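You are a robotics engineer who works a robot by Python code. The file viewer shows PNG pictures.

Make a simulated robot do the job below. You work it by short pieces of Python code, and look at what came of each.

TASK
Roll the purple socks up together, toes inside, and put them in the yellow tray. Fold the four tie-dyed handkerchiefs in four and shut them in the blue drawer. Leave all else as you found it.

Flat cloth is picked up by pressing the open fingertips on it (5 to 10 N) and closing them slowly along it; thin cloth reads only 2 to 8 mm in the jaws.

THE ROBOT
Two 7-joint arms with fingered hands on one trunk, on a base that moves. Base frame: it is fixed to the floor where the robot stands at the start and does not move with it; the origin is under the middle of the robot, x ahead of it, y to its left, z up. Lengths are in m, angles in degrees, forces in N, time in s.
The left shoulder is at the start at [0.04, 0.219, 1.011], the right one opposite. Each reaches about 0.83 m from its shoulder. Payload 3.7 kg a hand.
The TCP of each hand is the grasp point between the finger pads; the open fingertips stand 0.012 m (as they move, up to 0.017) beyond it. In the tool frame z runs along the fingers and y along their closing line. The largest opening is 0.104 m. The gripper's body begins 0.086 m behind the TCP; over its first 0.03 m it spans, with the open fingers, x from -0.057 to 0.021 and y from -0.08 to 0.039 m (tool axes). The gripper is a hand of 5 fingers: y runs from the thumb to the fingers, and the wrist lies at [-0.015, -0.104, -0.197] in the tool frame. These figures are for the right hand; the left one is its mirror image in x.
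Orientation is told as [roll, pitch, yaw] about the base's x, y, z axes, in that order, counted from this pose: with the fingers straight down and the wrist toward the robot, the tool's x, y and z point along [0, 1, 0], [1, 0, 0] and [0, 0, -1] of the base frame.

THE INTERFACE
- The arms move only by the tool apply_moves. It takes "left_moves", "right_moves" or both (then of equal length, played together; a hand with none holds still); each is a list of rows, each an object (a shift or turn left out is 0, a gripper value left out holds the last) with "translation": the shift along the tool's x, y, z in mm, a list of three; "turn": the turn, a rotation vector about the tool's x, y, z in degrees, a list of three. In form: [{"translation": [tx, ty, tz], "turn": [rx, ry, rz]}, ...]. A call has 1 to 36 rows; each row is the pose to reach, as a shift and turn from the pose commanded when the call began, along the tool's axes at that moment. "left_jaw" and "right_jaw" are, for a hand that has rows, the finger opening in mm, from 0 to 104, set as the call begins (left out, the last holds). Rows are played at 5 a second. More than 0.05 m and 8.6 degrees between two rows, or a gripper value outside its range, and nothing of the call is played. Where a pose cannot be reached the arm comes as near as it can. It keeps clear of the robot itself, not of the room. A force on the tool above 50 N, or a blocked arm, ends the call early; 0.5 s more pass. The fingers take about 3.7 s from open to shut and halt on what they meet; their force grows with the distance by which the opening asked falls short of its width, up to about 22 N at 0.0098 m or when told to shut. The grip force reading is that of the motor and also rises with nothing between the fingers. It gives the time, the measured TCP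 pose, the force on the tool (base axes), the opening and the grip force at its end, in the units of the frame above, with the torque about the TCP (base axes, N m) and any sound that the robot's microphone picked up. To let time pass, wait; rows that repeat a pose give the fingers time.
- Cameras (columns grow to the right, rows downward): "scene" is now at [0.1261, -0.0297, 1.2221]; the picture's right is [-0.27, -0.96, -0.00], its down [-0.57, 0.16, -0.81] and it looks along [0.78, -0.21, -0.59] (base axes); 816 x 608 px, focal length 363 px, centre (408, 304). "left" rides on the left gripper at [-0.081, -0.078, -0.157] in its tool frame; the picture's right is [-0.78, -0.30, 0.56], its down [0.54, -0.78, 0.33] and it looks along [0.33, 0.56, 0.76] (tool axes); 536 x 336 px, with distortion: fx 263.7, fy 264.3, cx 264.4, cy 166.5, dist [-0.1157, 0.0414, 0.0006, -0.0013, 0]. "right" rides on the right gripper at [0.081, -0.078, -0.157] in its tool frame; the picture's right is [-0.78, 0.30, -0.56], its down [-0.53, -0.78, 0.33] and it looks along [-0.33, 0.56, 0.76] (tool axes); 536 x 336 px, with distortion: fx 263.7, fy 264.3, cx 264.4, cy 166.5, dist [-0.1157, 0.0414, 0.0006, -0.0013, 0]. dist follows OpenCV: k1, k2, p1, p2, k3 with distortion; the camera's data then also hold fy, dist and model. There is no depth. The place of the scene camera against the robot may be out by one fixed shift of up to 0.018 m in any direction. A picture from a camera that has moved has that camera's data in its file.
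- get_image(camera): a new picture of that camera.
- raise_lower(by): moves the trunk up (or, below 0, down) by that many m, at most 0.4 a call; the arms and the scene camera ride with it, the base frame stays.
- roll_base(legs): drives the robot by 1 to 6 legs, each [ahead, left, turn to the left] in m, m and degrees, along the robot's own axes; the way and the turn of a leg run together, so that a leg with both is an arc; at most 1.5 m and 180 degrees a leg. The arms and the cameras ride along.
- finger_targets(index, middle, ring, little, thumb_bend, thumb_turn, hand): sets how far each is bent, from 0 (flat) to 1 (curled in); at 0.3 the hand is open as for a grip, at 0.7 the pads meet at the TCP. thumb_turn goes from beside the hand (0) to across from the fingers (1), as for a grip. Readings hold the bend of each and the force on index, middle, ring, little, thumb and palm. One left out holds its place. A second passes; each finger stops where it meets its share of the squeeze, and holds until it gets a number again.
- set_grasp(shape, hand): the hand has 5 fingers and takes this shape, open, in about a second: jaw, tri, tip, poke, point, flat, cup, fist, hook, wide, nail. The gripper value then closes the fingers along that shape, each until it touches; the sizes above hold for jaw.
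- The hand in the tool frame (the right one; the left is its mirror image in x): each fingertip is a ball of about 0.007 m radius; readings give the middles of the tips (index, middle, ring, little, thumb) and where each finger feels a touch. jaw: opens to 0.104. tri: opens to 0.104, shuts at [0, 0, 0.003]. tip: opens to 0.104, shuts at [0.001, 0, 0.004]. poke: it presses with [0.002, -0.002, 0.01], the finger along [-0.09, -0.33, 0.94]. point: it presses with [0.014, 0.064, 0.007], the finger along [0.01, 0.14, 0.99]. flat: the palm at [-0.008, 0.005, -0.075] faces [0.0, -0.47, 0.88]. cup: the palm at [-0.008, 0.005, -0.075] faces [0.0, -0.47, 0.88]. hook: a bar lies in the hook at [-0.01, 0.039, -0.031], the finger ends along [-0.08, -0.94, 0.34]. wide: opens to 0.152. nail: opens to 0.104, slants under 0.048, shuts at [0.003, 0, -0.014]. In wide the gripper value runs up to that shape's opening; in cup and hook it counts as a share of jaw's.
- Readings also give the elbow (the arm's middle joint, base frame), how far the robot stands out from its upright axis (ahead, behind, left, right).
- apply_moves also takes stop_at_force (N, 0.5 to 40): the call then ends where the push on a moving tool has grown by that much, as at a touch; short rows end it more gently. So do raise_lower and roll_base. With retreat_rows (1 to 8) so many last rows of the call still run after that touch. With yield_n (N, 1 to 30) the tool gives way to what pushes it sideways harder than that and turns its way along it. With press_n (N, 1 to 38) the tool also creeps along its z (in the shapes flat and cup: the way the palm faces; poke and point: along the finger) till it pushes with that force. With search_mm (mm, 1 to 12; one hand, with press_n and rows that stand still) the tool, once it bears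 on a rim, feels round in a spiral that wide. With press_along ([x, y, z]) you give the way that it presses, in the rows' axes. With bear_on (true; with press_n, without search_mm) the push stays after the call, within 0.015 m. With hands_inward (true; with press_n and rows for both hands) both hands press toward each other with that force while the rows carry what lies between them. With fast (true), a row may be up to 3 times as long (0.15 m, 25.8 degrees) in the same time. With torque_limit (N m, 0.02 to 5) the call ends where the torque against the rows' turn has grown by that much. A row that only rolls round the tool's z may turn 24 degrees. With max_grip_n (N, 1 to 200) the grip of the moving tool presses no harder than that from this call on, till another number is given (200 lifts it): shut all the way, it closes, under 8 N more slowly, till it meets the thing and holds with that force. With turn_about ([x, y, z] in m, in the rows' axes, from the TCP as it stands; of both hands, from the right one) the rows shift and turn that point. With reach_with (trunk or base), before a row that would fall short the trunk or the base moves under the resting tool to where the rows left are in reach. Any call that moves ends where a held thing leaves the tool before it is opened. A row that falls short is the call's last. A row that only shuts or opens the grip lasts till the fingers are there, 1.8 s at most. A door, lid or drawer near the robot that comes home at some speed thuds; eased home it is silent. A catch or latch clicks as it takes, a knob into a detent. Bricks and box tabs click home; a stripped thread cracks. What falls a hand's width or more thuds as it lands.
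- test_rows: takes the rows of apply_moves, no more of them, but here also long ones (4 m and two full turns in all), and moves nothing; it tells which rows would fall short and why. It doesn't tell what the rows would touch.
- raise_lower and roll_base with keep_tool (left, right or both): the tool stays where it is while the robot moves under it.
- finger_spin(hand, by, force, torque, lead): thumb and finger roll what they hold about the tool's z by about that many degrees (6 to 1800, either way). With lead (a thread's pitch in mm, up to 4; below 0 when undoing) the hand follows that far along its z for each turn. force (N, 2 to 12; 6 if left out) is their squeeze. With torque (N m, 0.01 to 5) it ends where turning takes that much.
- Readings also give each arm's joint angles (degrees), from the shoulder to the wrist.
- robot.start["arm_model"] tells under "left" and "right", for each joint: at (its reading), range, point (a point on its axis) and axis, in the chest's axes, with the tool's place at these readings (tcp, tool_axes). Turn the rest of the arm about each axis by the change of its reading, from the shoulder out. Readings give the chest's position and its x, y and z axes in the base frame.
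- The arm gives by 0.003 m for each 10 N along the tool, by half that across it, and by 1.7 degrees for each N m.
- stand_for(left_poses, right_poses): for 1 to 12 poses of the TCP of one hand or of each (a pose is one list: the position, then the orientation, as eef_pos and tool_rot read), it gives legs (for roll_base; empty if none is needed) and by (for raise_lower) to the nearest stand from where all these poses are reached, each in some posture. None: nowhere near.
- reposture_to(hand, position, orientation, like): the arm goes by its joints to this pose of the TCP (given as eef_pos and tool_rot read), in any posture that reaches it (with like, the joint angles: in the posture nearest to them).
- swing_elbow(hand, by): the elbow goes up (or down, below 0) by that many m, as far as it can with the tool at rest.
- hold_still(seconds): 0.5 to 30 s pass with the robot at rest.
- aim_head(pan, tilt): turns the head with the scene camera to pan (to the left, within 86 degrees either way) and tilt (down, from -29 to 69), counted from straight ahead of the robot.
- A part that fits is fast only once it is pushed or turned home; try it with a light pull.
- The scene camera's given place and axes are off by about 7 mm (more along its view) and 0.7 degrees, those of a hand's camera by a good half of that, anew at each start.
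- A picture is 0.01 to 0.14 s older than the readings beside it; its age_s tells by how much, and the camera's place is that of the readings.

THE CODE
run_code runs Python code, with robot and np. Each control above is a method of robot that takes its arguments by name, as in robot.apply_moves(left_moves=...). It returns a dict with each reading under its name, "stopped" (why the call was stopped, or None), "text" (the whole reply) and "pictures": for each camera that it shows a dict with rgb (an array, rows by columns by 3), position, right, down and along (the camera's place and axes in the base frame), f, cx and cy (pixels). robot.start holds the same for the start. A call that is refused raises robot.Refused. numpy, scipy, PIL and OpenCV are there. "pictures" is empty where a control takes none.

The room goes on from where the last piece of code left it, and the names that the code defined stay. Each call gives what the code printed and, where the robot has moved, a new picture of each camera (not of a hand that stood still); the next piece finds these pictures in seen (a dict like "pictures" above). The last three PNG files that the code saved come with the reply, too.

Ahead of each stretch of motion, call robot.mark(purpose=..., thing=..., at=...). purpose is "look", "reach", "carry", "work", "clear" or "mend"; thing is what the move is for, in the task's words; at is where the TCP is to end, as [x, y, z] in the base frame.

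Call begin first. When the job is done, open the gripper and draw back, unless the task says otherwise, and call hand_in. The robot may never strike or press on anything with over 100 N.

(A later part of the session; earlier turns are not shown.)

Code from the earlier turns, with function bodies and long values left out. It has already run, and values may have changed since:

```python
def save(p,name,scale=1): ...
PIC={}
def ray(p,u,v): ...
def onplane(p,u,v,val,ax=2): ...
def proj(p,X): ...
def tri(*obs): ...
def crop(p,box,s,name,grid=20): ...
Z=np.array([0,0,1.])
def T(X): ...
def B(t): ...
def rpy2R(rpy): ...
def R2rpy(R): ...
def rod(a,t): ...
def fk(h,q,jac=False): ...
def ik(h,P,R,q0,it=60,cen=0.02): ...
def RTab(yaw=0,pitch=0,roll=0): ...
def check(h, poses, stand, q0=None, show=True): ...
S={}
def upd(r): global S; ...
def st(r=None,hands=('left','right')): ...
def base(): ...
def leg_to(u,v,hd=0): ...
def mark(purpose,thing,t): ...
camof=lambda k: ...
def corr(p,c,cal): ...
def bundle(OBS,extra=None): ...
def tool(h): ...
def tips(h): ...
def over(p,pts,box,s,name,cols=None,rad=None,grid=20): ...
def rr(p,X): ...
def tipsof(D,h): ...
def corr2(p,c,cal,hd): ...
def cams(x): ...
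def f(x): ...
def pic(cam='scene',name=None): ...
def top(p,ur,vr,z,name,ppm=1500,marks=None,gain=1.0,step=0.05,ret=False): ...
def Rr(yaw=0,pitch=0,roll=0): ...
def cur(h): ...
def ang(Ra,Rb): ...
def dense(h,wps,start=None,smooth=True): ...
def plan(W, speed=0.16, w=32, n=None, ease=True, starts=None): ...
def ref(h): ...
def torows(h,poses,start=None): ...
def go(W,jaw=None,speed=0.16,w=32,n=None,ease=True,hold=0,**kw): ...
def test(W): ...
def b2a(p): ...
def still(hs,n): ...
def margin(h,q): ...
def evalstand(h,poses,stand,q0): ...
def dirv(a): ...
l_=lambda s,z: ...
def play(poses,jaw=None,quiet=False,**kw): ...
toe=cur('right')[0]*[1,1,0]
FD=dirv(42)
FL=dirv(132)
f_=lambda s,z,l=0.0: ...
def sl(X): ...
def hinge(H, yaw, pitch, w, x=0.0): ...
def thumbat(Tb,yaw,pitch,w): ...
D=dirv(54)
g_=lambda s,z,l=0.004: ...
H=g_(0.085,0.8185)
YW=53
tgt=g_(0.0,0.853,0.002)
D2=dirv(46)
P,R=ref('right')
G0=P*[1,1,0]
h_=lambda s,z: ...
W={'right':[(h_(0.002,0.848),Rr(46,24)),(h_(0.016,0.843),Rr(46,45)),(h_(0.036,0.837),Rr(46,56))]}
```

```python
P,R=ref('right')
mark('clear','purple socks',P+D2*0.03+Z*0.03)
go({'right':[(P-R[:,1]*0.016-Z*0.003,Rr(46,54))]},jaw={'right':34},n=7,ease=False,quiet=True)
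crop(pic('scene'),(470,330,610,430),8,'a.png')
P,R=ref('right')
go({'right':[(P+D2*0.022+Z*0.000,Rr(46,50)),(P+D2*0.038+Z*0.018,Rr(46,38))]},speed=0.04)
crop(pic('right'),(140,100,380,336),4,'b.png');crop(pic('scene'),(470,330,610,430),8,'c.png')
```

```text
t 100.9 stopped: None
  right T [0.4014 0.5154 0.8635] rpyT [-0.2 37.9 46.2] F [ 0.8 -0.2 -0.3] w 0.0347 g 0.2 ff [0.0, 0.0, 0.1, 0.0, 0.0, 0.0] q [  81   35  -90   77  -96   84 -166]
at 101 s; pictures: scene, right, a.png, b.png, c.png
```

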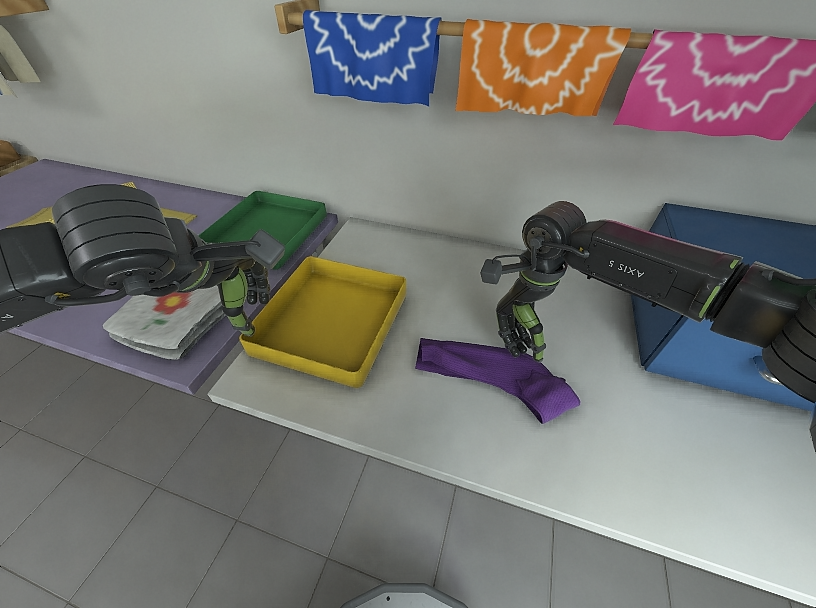

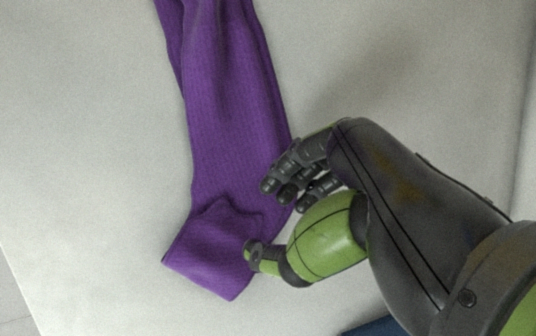

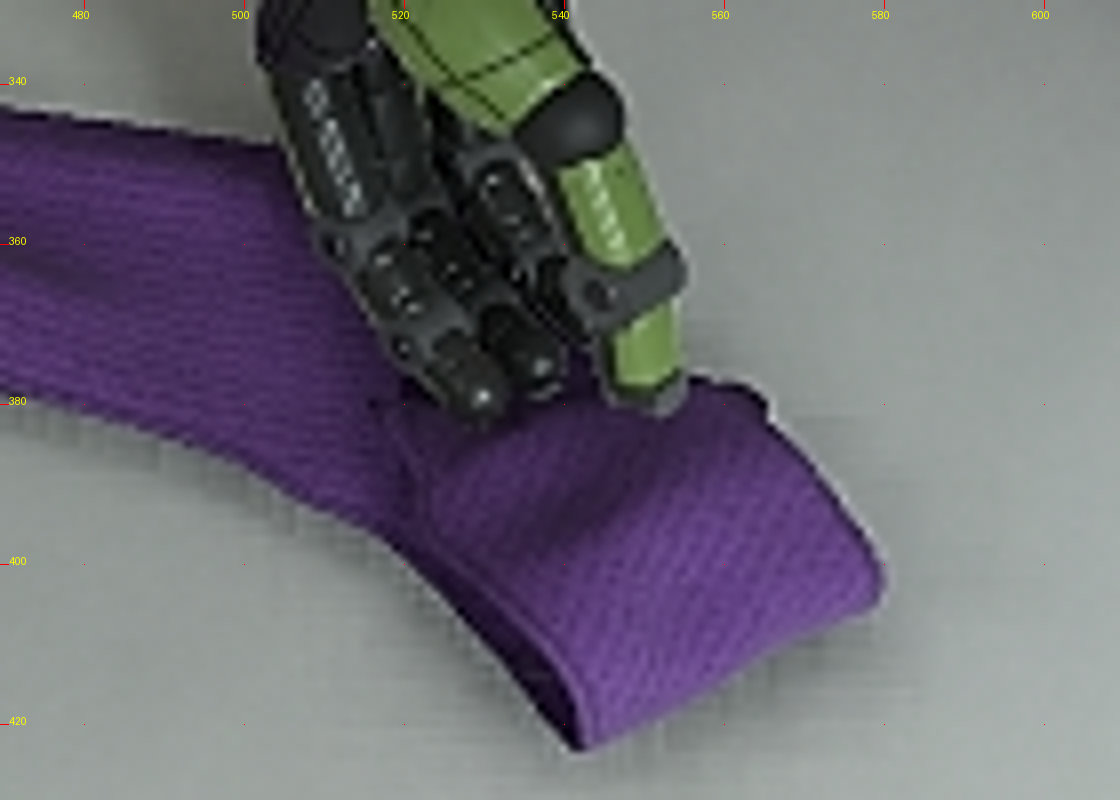

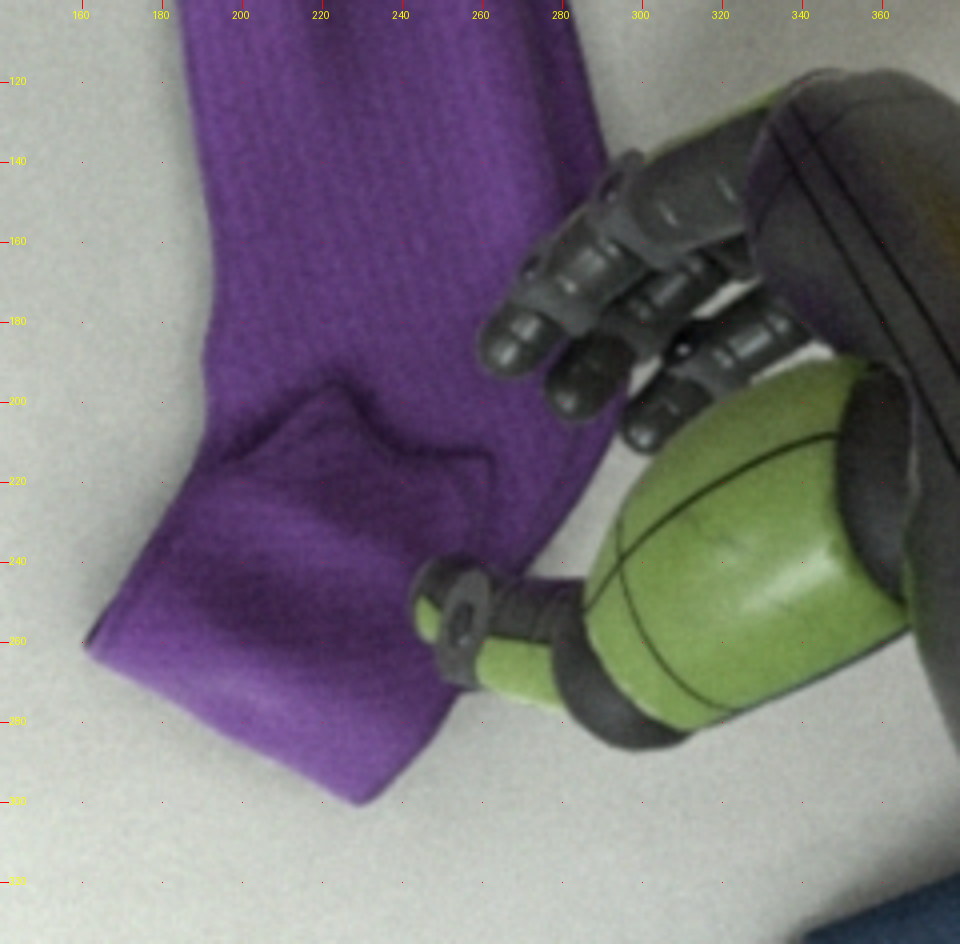

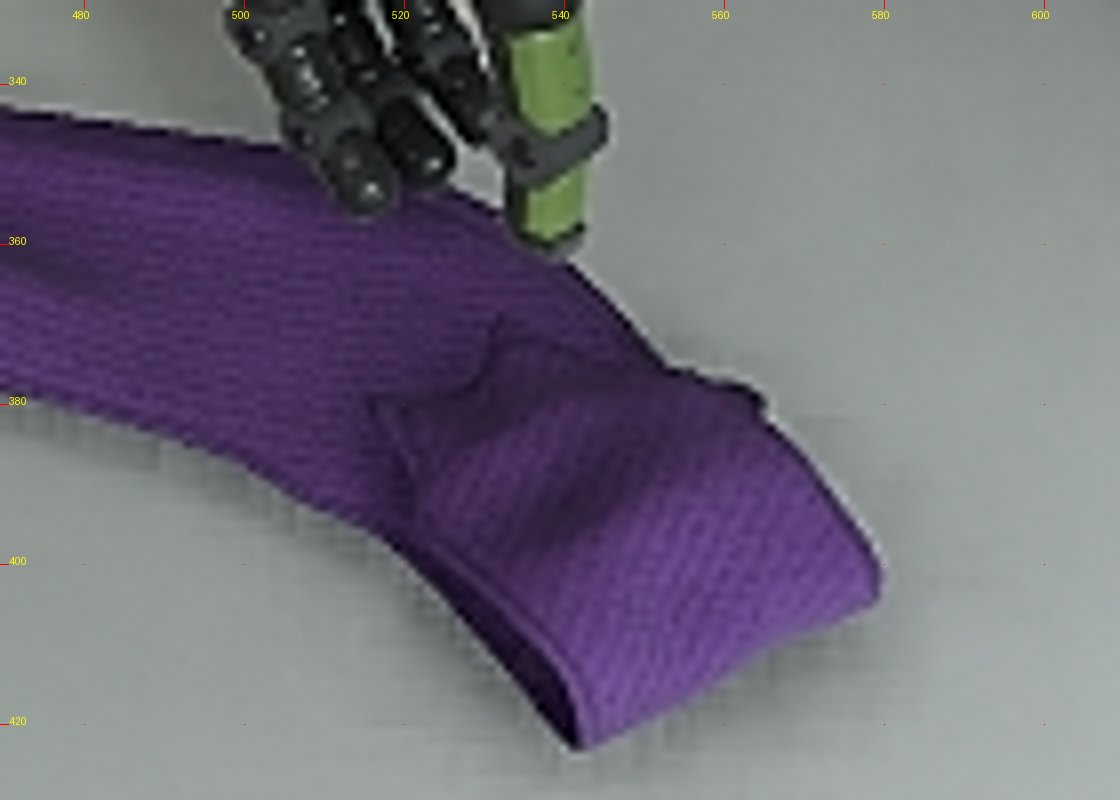

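```python
p=pic('scene','s12');q=pic('right','r12')
for nm,a,b in [('spike in',(515.5,379),(223.5,195)),('spike out',(532,369),(262.5,213.5)),('centre',(529,377.5),(238,212)),('apex in',(542,423.5),(160.5,262)),('shoulder in',(521,393),(192,216))]:
    X,e=tri((p,*a),(q,*b));print(nm,T(X),sl(X),e)
for uv in [(553,376),(563,378),(570,386),(576,394),(580,402)]:
    o,d=ray(p,*uv);o=T(o)-toe;d=T(d);t=(-0.038-o@FL)/(d@FL);X=o+d*t;print(uv,round(X@FD,3),round(X[2],3))
top(q,(0.27,0.47),(0.39,0.59),0.812,'a.png',ppm=4000,step=0.02,marks=T(tips('right')),gain=1.3)
top(p,(0.27,0.47),(0.39,0.74),0.812,'b.png',ppm=3500,step=0.02,marks=T(tips('right')),gain=1.3)
```

```text
spike in [0.3765 0.521  0.8111] [0.115 0.016 0.811] [0.001, 0.001]
spike out [0.409  0.4947 0.8096] [ 0.122 -0.025  0.81 ] [0.0012, 0.0012]
centre [0.3873 0.4998 0.8098] [ 0.109 -0.007  0.81 ] [0.0006, 0.0006]
apex in [0.3086 0.4688 0.8071] [0.03  0.023 0.807] [0.0019, 0.0019]
shoulder in [0.3468 0.51   0.8174] [0.086 0.028 0.817] [0.0007, 0.0007]
(553, 376) 0.088 0.825
(563, 378) 0.071 0.844
(570, 386) 0.054 0.844
(576, 394) 0.039 0.842
(580, 402) 0.027 0.837
at 101 s; pictures: a.png, b.png
```

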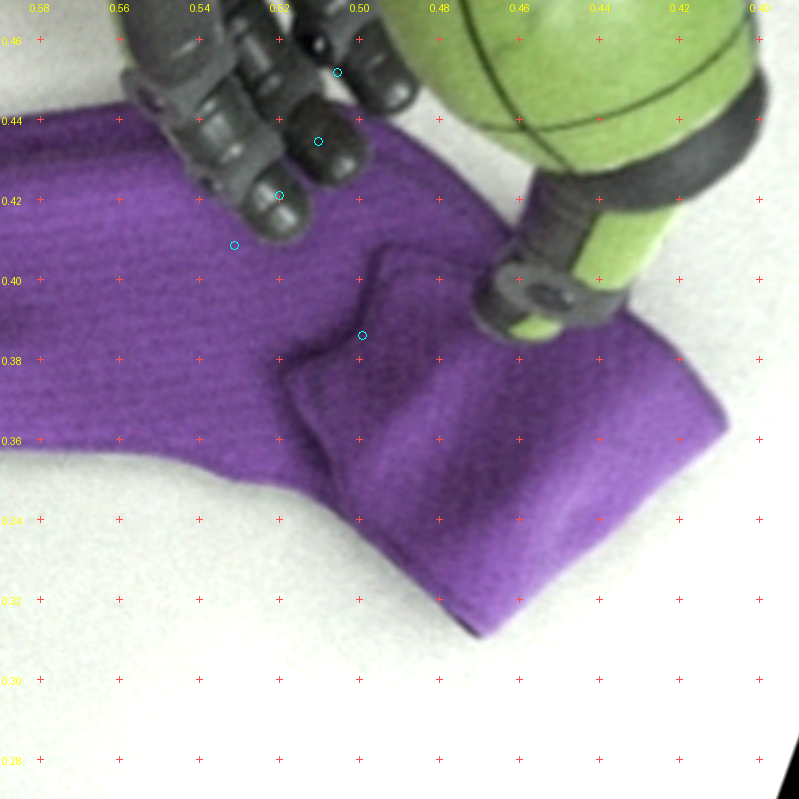

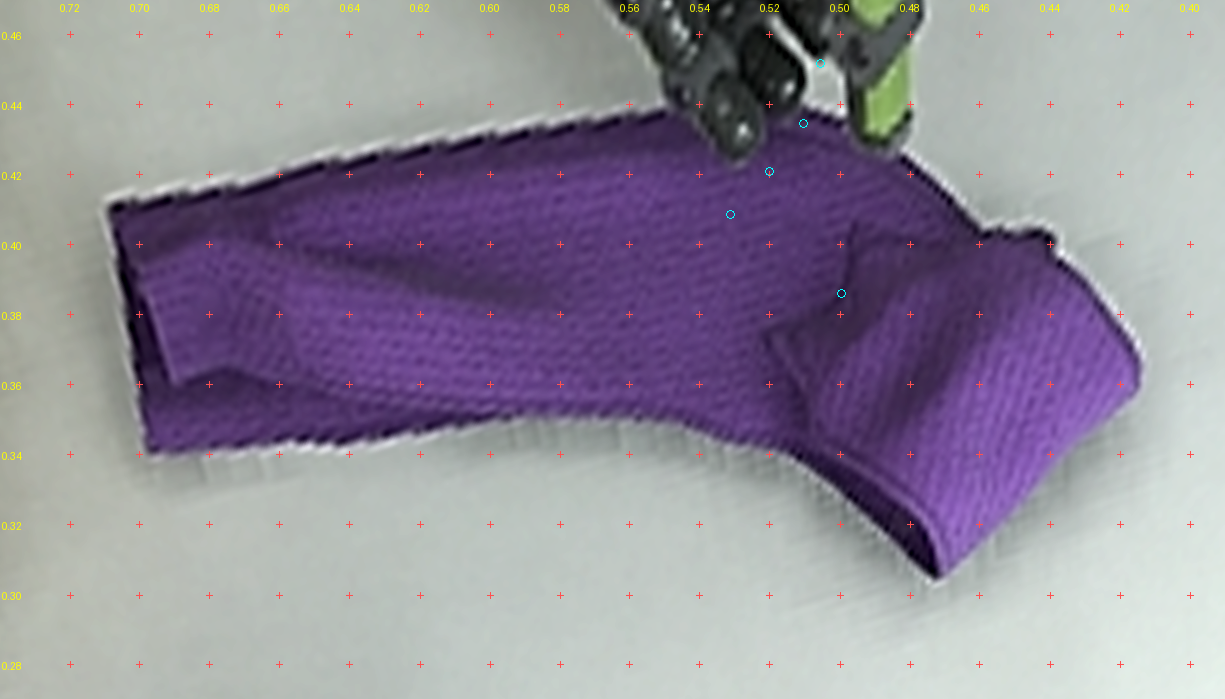

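```python
O=np.array([0.336,0.441,0]);D=dirv(47);DL=dirv(137)
H=g_(0.054,0.8195,0.003);YW=46
mark('mend','purple socks',hinge(H,YW,8,31)[0])
go({'right':[(hinge(H,YW,18,31)[0]+Z*0.04+D*0.015,Rr(YW,18)),(hinge(H,YW,8,31)[0]+Z*0.02,Rr(YW,8)),hinge(H,YW,8,31)]},jaw={'right':31},speed=0.06)
print(T(tips('right')))
mark('work','purple socks',hinge(H,YW,8,0)[0])
play({'right':[hinge(H,YW,8,max(2,31-5.6*(i+1))) for i in range(7)]},jaw={'right':0})
crop(pic('right'),(140,100,380,336),4,'a.png')
P,R=ref('right')
go({'right':[(P-D*0.004+Z*0.016,Rr(46,8)),(P-D*0.018+Z*0.038,Rr(45,15))]},speed=0.04)
crop(pic('right'),(140,100,380,336),4,'b.png');crop(pic('scene'),(480,340,620,440),8,'c.png')
```

```text
t 103.4 stopped: None
  right T [0.3561 0.4659 0.8266] rpyT [-0.4  7.9 46.2] F [ 0.2 -0.2  2.9] w 0.0324 g 0.2 ff [0.1, 0.0, 0.1, 0.0, 0.0, 0.1] q [  69   65  -88  114 -120   51 -152]
[[0.3661 0.4854 0.8191]
 [0.3789 0.4741 0.8202]
 [0.3913 0.463  0.8232]
 [0.4059 0.4557 0.8356]
 [0.3396 0.4492 0.8268]]
t 105.3 stopped: None
  right T [0.3658 0.4766 0.8247] rpyT [-0.4  7.9 46.3] F [-0.  -1.   3.6] w 0.0 g 21.5 ff [0.1, 0.0, 0.0, 0.0, 0.0, 0.0] q [  69   63  -88  111 -119   51 -152]
t 107.5 stopped: None
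  right T [0.3529 0.4626 0.861 ] rpyT [-0.5 14.9 45.3] F [ 0.5  0.2 -0.2] w 0.0 g 22.5 ff [0.1, 0.1, 0.0, 0.0, 0.0, 0.1] q [  74   63  -86  113 -111   63 -154]
at 108 s; pictures: scene, right, a.png, b.png, c.png
```

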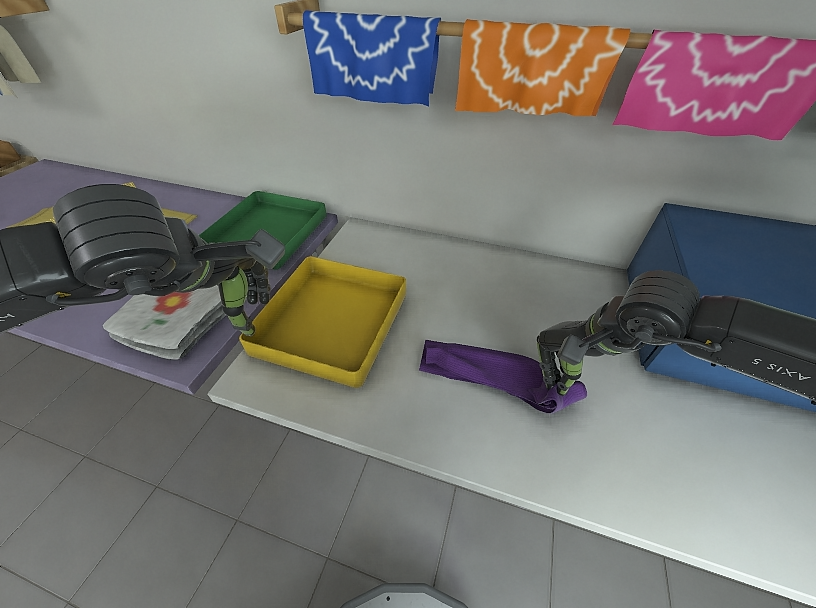

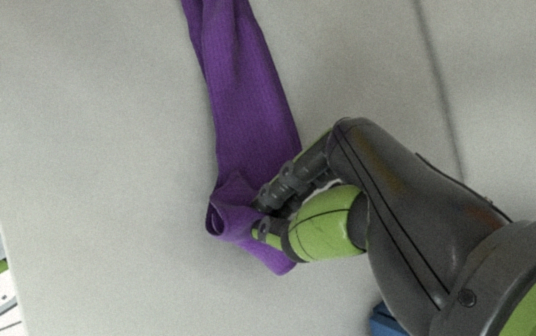

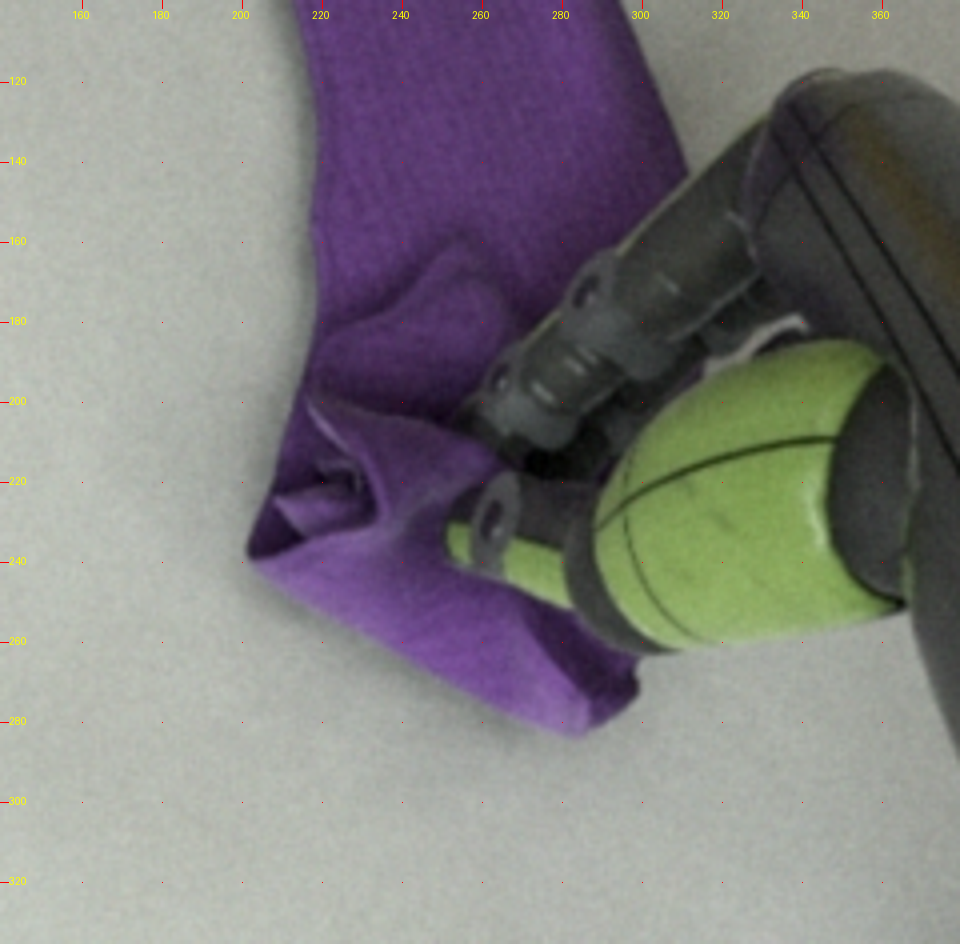

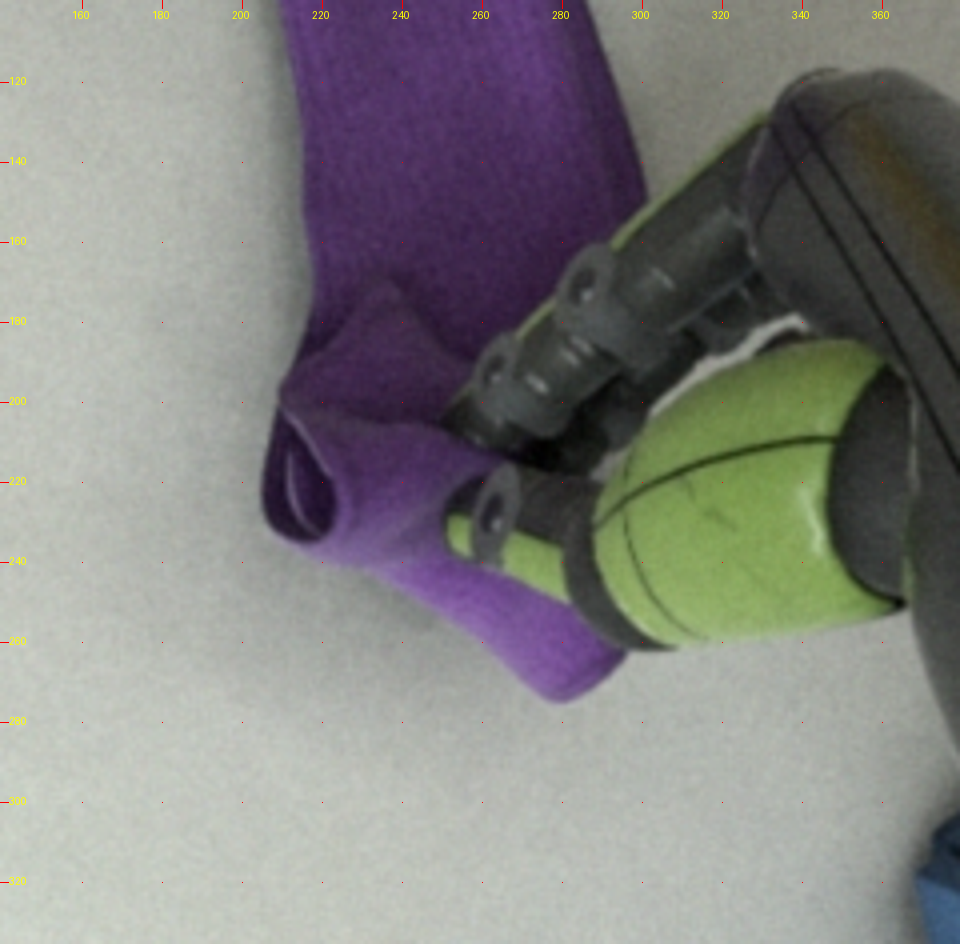

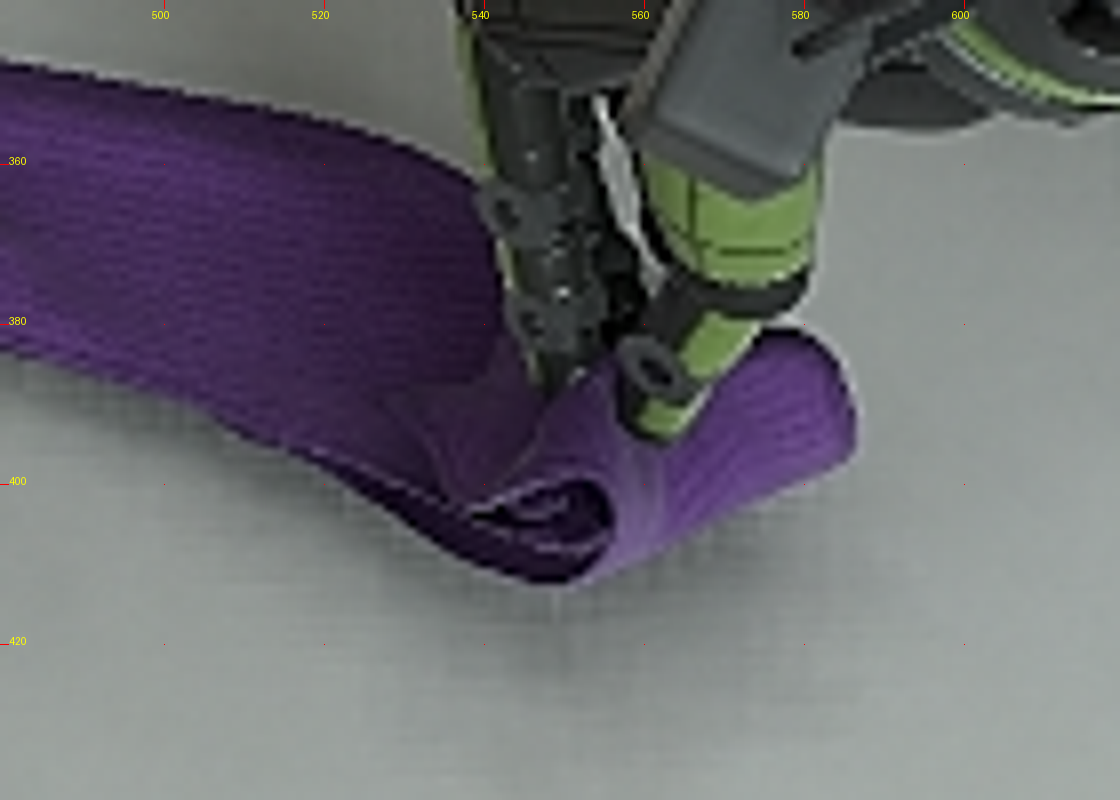

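```python
p=pic('scene','s13');q=pic('right','r13')
def gl(X): t=T(X)-O;return np.round([t@D,t@DL,t[2]],3)
for nm,a,b in [('spike in',(528,388),(237,168)),('shoulder in',(537.5,403),(209,199)),('loop top',(553,399.5),(223,222)),('loop rear',(556,405),(219,234)),('loop bottom',(550,412),(205,222))]:
    X,e=tri((p,*a),(q,*b));print(nm,gl(X),e)
print([gl(x) for x in tips('right')])
q2=dict(q);q2['rgb']=np.clip(q['rgb']*2.0,0,255).astype(np.uint8);crop(q2,(180,140,300,260),8,'a.png')
p2=dict(p);p2['rgb']=np.clip(p['rgb']*2.0,0,255).astype(np.uint8);crop(p2,(500,365,595,425),12,'b.png')
```

```text
spike in [0.056 0.029 0.828] [0.0008, 0.0008]
shoulder in [0.023 0.041 0.839] [0.0007, 0.0007]
loop top [0.01  0.03  0.862] [0.0003, 0.0003]
loop rear [0.003 0.026 0.852] [0.0004, 0.0004]
loop bottom [0.005 0.033 0.835] [0.0018, 0.0018]
[array([0.03 , 0.009, 0.855]), array([ 0.03 , -0.009,  0.856]), array([ 0.026, -0.026,  0.862]), array([ 0.03 , -0.041,  0.872]), array([0.016, 0.001, 0.859])]
at 108 s; pictures: a.png, b.png
```

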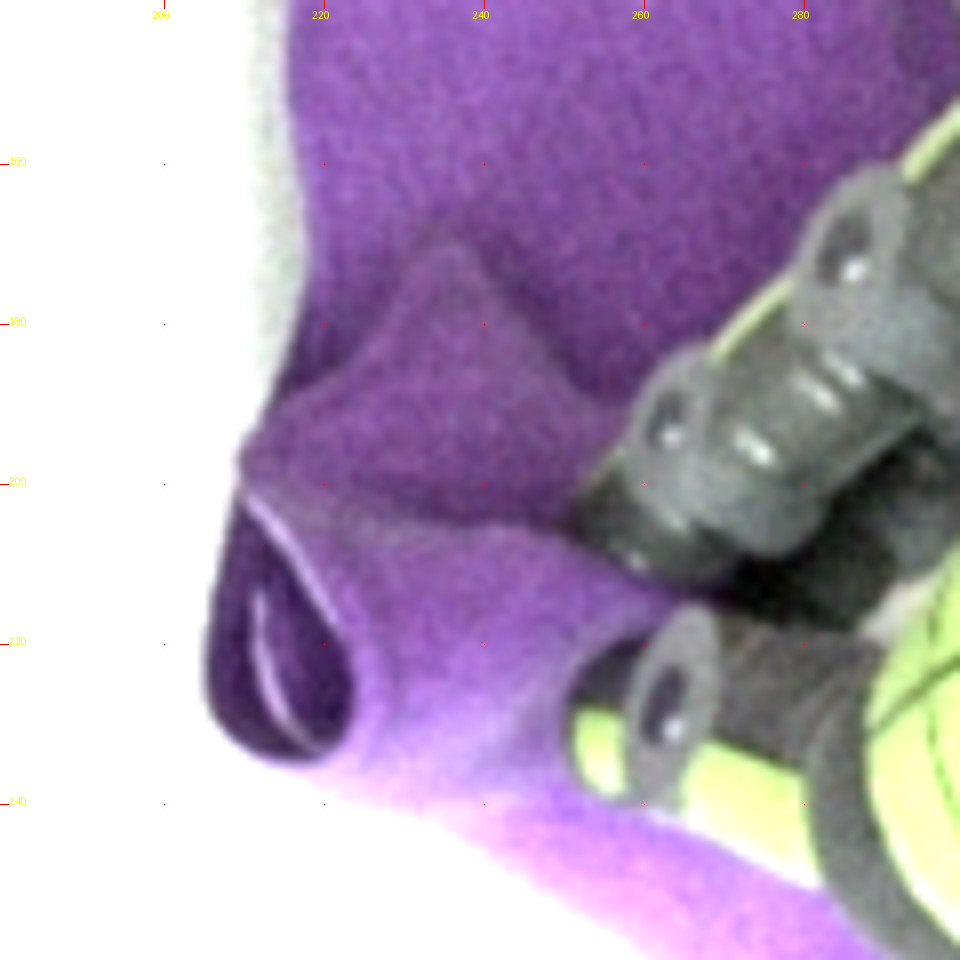

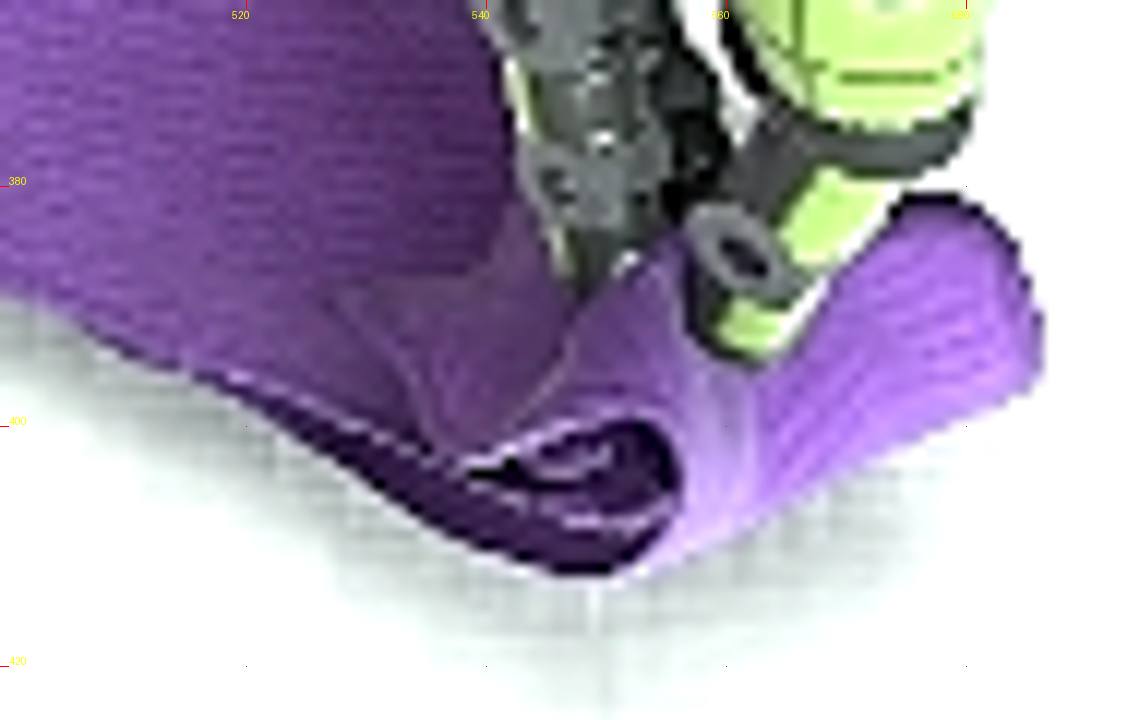

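```python
mark('work','purple socks',g_(0.05,0.868,0.0))
W={'right':[(g_(0.034,0.868,0.0),Rr(43,42)),(g_(0.048,0.868,0.0),Rr(41,66))]}
test({'right':W['right']+[(g_(0.075,0.84,0.0),Rr(41,64))]});go(W,w=30,speed=0.04)
def look(box1=(180,130,320,290),box2=(490,345,600,425),g=1.7):
    p=pic('scene','sx');q=pic('right','rx')
    q2=dict(q);q2['rgb']=np.clip(q['rgb']*g,0,255).astype(np.uint8);crop(q2,box1,6,'a.png')
    p2=dict(p);p2['rgb']=np.clip(p['rgb']*g,0,255).astype(np.uint8);crop(p2,box2,10,'b.png')
look()
```

```text
right hand would fall short: row 3 (row 3: joint 7 at its end (1 is at the shoulder); short by 0.028 m and 1.0 degrees; another posture of the arm reaches the last pose; with reach_with the robot looks for a place from which the rows are in reach)
right fingertips at the last pose, as now bent (base frame): [[0.537, 0.325, 0.832], [0.544, 0.308, 0.833], [0.551, 0.293, 0.839], [0.567, 0.283, 0.842], [0.535, 0.316, 0.845]]
t 110.0 stopped: None
  right T [0.369  0.4767 0.8657] rpyT [-0.4 66.  40.8] F [ 0.8 -0.6  0. ] w 0.0 g 21.7 ff [0.1, 0.0, 0.0, 0.0, 0.1, 0.0] q [  80   24  -96   55  -88  106 -171]
at 110 s; pictures: scene, right, a.png, b.png
```

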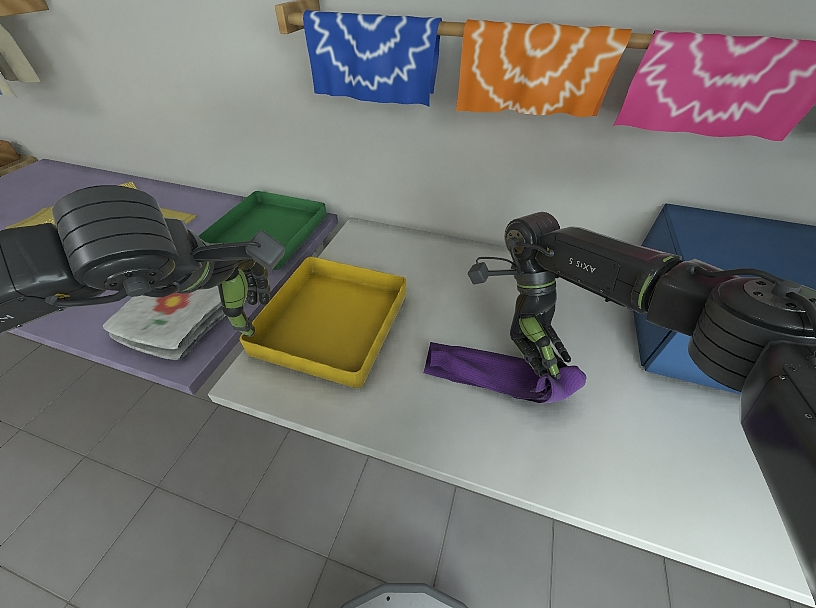

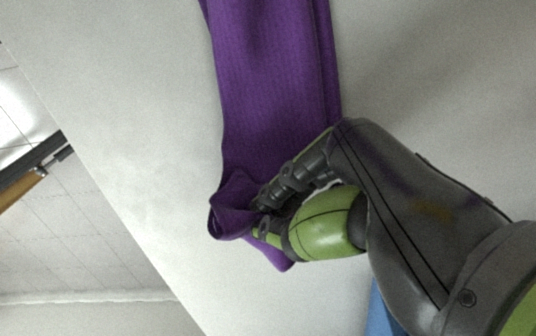

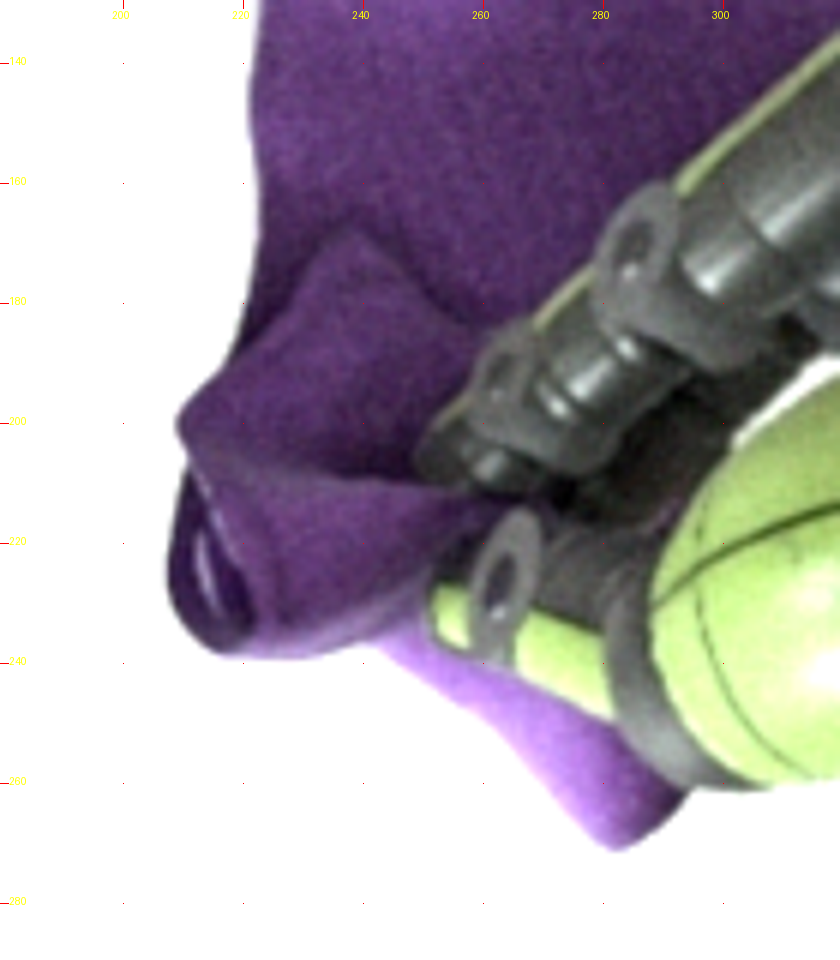

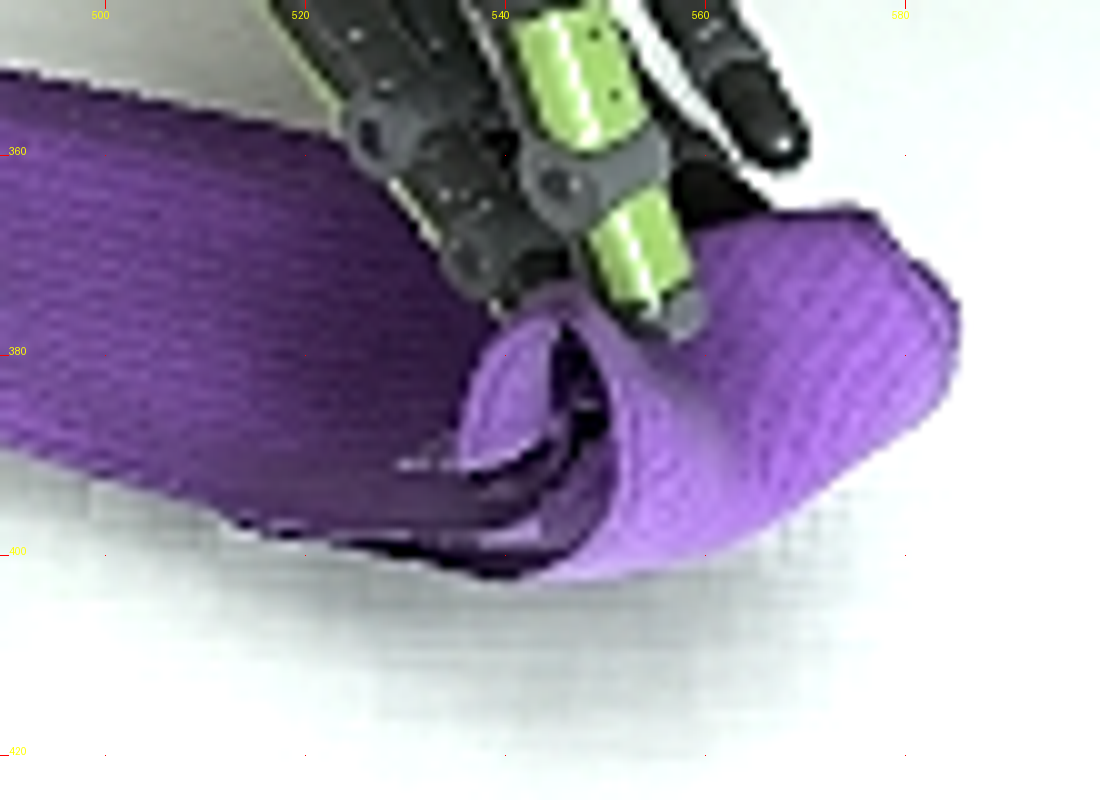

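```python
poses=[((0.369,0.477,0.866),Rr(41,66)),((0.395,0.505,0.84),Rr(46,68)),((0.41,0.53,0.84),Rr(50,30)),((0.41,0.53,0.84),Rr(52,5)),((0.385,0.51,0.83),Rr(58,-20)),((0.39,0.52,0.84),Rr(70,10)),((0.395,0.54,0.84),Rr(85,45)),((0.39,0.56,0.84),Rr(92,10)),((0.39,0.55,0.83),Rr(95,-20)),((0.385,0.59,0.84),Rr(96,10)),((0.385,0.6,0.84),Rr(96,45)),((0.38,0.62,0.84),Rr(96,10)),((0.38,0.62,0.83),Rr(96,-20)),((0.38,0.66,0.84),Rr(96,10)),((0.375,0.67,0.84),Rr(96,45))]
res=[]
for u in(-0.03,-0.07):
  for v in(0.55,0.62,0.7,0.78):
    for hd in(30,40,50,60):
      for z in (1.16,1.22):
        e=evalstand('right',poses,(u,v,z,hd),S['right_joint angles']);res.append((min(e),sum(e),(u,v,z,hd),e))
for r_ in sorted(res,reverse=True)[:14]:print(r_)
```

```text
(4, 127, (-0.03, 0.7, 1.16, 50), [11, 10, 12, 9, 6, 10, 8, 11, 4, 9, 6, 7, 6, 7, 11])
(3, 169, (-0.07, 0.7, 1.22, 50), [6, 4, 14, 22, 3, 22, 4, 18, 3, 18, 7, 20, 4, 20, 4])
(3, 146, (-0.03, 0.55, 1.22, 40), [25, 22, 25, 10, 6, 14, 6, 3, 3, 3, 3, 3, 13, 7, 3])
(3, 142, (-0.03, 0.62, 1.16, 50), [24, 20, 11, 3, 6, 4, 8, 8, 8, 8, 9, 8, 11, 10, 4])
(-3, 132, (-0.07, 0.62, 1.16, 60), [14, 12, 16, 9, 3, 11, -3, 13, 5, 13, 3, 11, 8, 12, 5])
(-4, 108, (-0.07, 0.7, 1.16, 60), [3, 3, -4, 10, 6, 15, 6, 15, 3, 16, 3, 13, 4, 12, 3])
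(-5, 157, (-0.07, 0.55, 1.16, 60), [24, 19, 17, 6, -5, 7, 4, 13, 9, 13, 3, 14, 12, 17, 4])
(-5, 85, (-0.03, 0.7, 1.16, 60), [6, 7, 11, 4, -5, 10, 6, 12, 3, 9, 3, 6, 3, 4, 6])
(-7, 103, (-0.03, 0.78, 1.16, 40), [-5, -5, -7, 18, 7, 20, -4, 16, 7, 15, 3, 14, 9, 12, 3])
(-9, 162, (-0.07, 0.62, 1.16, 50), [18, 14, 18, 10, 12, 12, -4, 16, 11, 16, -9, 15, 14, 16, 3])
(-12, 149, (-0.03, 0.7, 1.22, 50), [12, 10, 18, 15, -12, 17, 11, 15, 3, 16, 11, 14, 3, 13, 3])
(-12, 101, (-0.03, 0.62, 1.16, 60), [20, 18, 8, 3, -12, 4, 8, 6, 3, 5, 8, 4, 6, 5, 15])
(-13, 164, (-0.07, 0.62, 1.22, 60), [14, 11, 21, 15, -13, 17, 5, 19, 3, 19, 11, 17, 3, 18, 4])
(-14, 166, (-0.07, 0.7, 1.22, 60), [3, 3, 24, 15, -14, 18, 20, 13, 3, 14, 16, 16, 3, 18, 14])
at 110 s; pictures: none, as the robot has not moved
```

```python
for g0,hd in [((0.275,0.45),5),((0.275,0.50),5),((0.26,0.45),-5),((0.26,0.50),-5)]:
    g0=np.array([*g0,0]);a=dirv(hd);b=dirv(hd+55);hl=g0+a*0.07;z=lambda x:Z*x
    poses=[(g0+z(.866),Rr(hd,66)),(g0+a*0.035+z(.84),Rr(hd+4,68)),(g0+a*0.05+z(.84),Rr(hd+8,30)),(g0+a*0.05+z(.84),Rr(hd+8,5)),(g0+a*0.03+z(.83),Rr(hd+15,-20)),(hl+z(.84),Rr(hd+40,45)),(hl+z(.84),Rr(hd+50,10)),(hl+z(.83),Rr(hd+55,-20)),(hl+b*0.06+z(.84),Rr(hd+55,45)),(hl+b*0.06+z(.84),Rr(hd+55,10)),(hl+b*0.08+z(.83),Rr(hd+55,-20)),(hl+b*0.1+z(.84),Rr(hd+55,10)),(hl+b*0.14+z(.84),Rr(hd+55,45))]
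    for stand in [(-0.138,0.562,1.16,18),(-0.08,0.6,1.16,18),(-0.08,0.62,1.16,25)]:
        print(g0[:2],hd,stand,evalstand('right',poses,stand,S['right_joint angles']))
```

```text
[0.275 0.45 ] 5 (-0.138, 0.562, 1.16, 18) [21, 19, 35, 16, -15, 10, 6, 22, -20, 3, 24, 3, -32]
[0.275 0.45 ] 5 (-0.08, 0.6, 1.16, 18) [23, 22, 21, 4, -17, 16, 8, 14, 4, 7, 21, 9, -7]
[0.275 0.45 ] 5 (-0.08, 0.62, 1.16, 25) [23, 22, 16, -12, -51, 16, 6, 13, 5, 4, 17, 5, 3]
[0.275 0.5  ] 5 (-0.138, 0.562, 1.16, 18) [22, 20, 38, 18, -45, 13, 16, 22, -15, 8, 22, 7, -37]
[0.275 0.5  ] 5 (-0.08, 0.6, 1.16, 18) [24, 23, 23, 5, -25, 21, 18, 15, 7, 16, 16, 16, -6]
[0.275 0.5  ] 5 (-0.08, 0.62, 1.16, 25) [25, 23, 17, -11, -30, 21, 13, -3, 10, 14, 14, 13, 5]
[0.26 0.45] -5 (-0.138, 0.562, 1.16, 18) [24, 22, 31, 12, -48, 19, 22, 14, 3, 15, 15, 14, -19]
[0.26 0.45] -5 (-0.08, 0.6, 1.16, 18) [26, 24, 17, -10, -39, 24, 12, -12, 12, 19, 12, 16, 6]
[0.26 0.45] -5 (-0.08, 0.62, 1.16, 25) [28, 25, 12, -28, -74, 24, 9, 8, 13, 16, -17, 20, 9]
[0.26 0.5 ] -5 (-0.138, 0.562, 1.16, 18) [26, 23, 34, 15, -30, 23, 26, 11, 5, 22, 11, 19, -23]
[0.26 0.5 ] -5 (-0.08, 0.6, 1.16, 18) [28, 26, 19, 3, -50, 31, 13, 10, 15, 23, 8, 24, 7]
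[0.26 0.5 ] -5 (-0.08, 0.62, 1.16, 25) [29, 27, 13, -26, -77, 30, 8, -15, 17, 17, 10, 21, 11]
at 110 s; pictures: none, as the robot has not moved
```

```python
mark('work','purple socks',(0.285,0.472,0.858))
W={'right':[((0.33,0.472,0.858),Rr(24,62)),((0.285,0.472,0.858),Rr(3,62))]}
test(W);go(W,w=22,speed=0.05)
look(box2=(470,370,600,470))
top(PIC['sx'],(0.2,0.52),(0.38,0.74),0.808,'c.png',ppm=3000,step=0.02,marks=T(tips('right')),gain=1.3)
```

```text
every row is in reach
right fingertips at the last pose, as now bent (base frame): [[0.438, 0.342, 0.85], [0.433, 0.324, 0.85], [0.428, 0.308, 0.856], [0.435, 0.29, 0.86], [0.43, 0.336, 0.862]]
t 112.6 stopped: None
  right T [0.2848 0.4706 0.8558] rpyT [-0.4 61.9  2.8] F [ 0.3 -0.3  0.5] w 0.0 g 22.0 ff [0.0, 0.1, 0.1, 0.1, 0.1, 0.0] q [  75   47  -89   88  -80   93 -125]
at 113 s; pictures: scene, right, a.png, b.png, c.png
```

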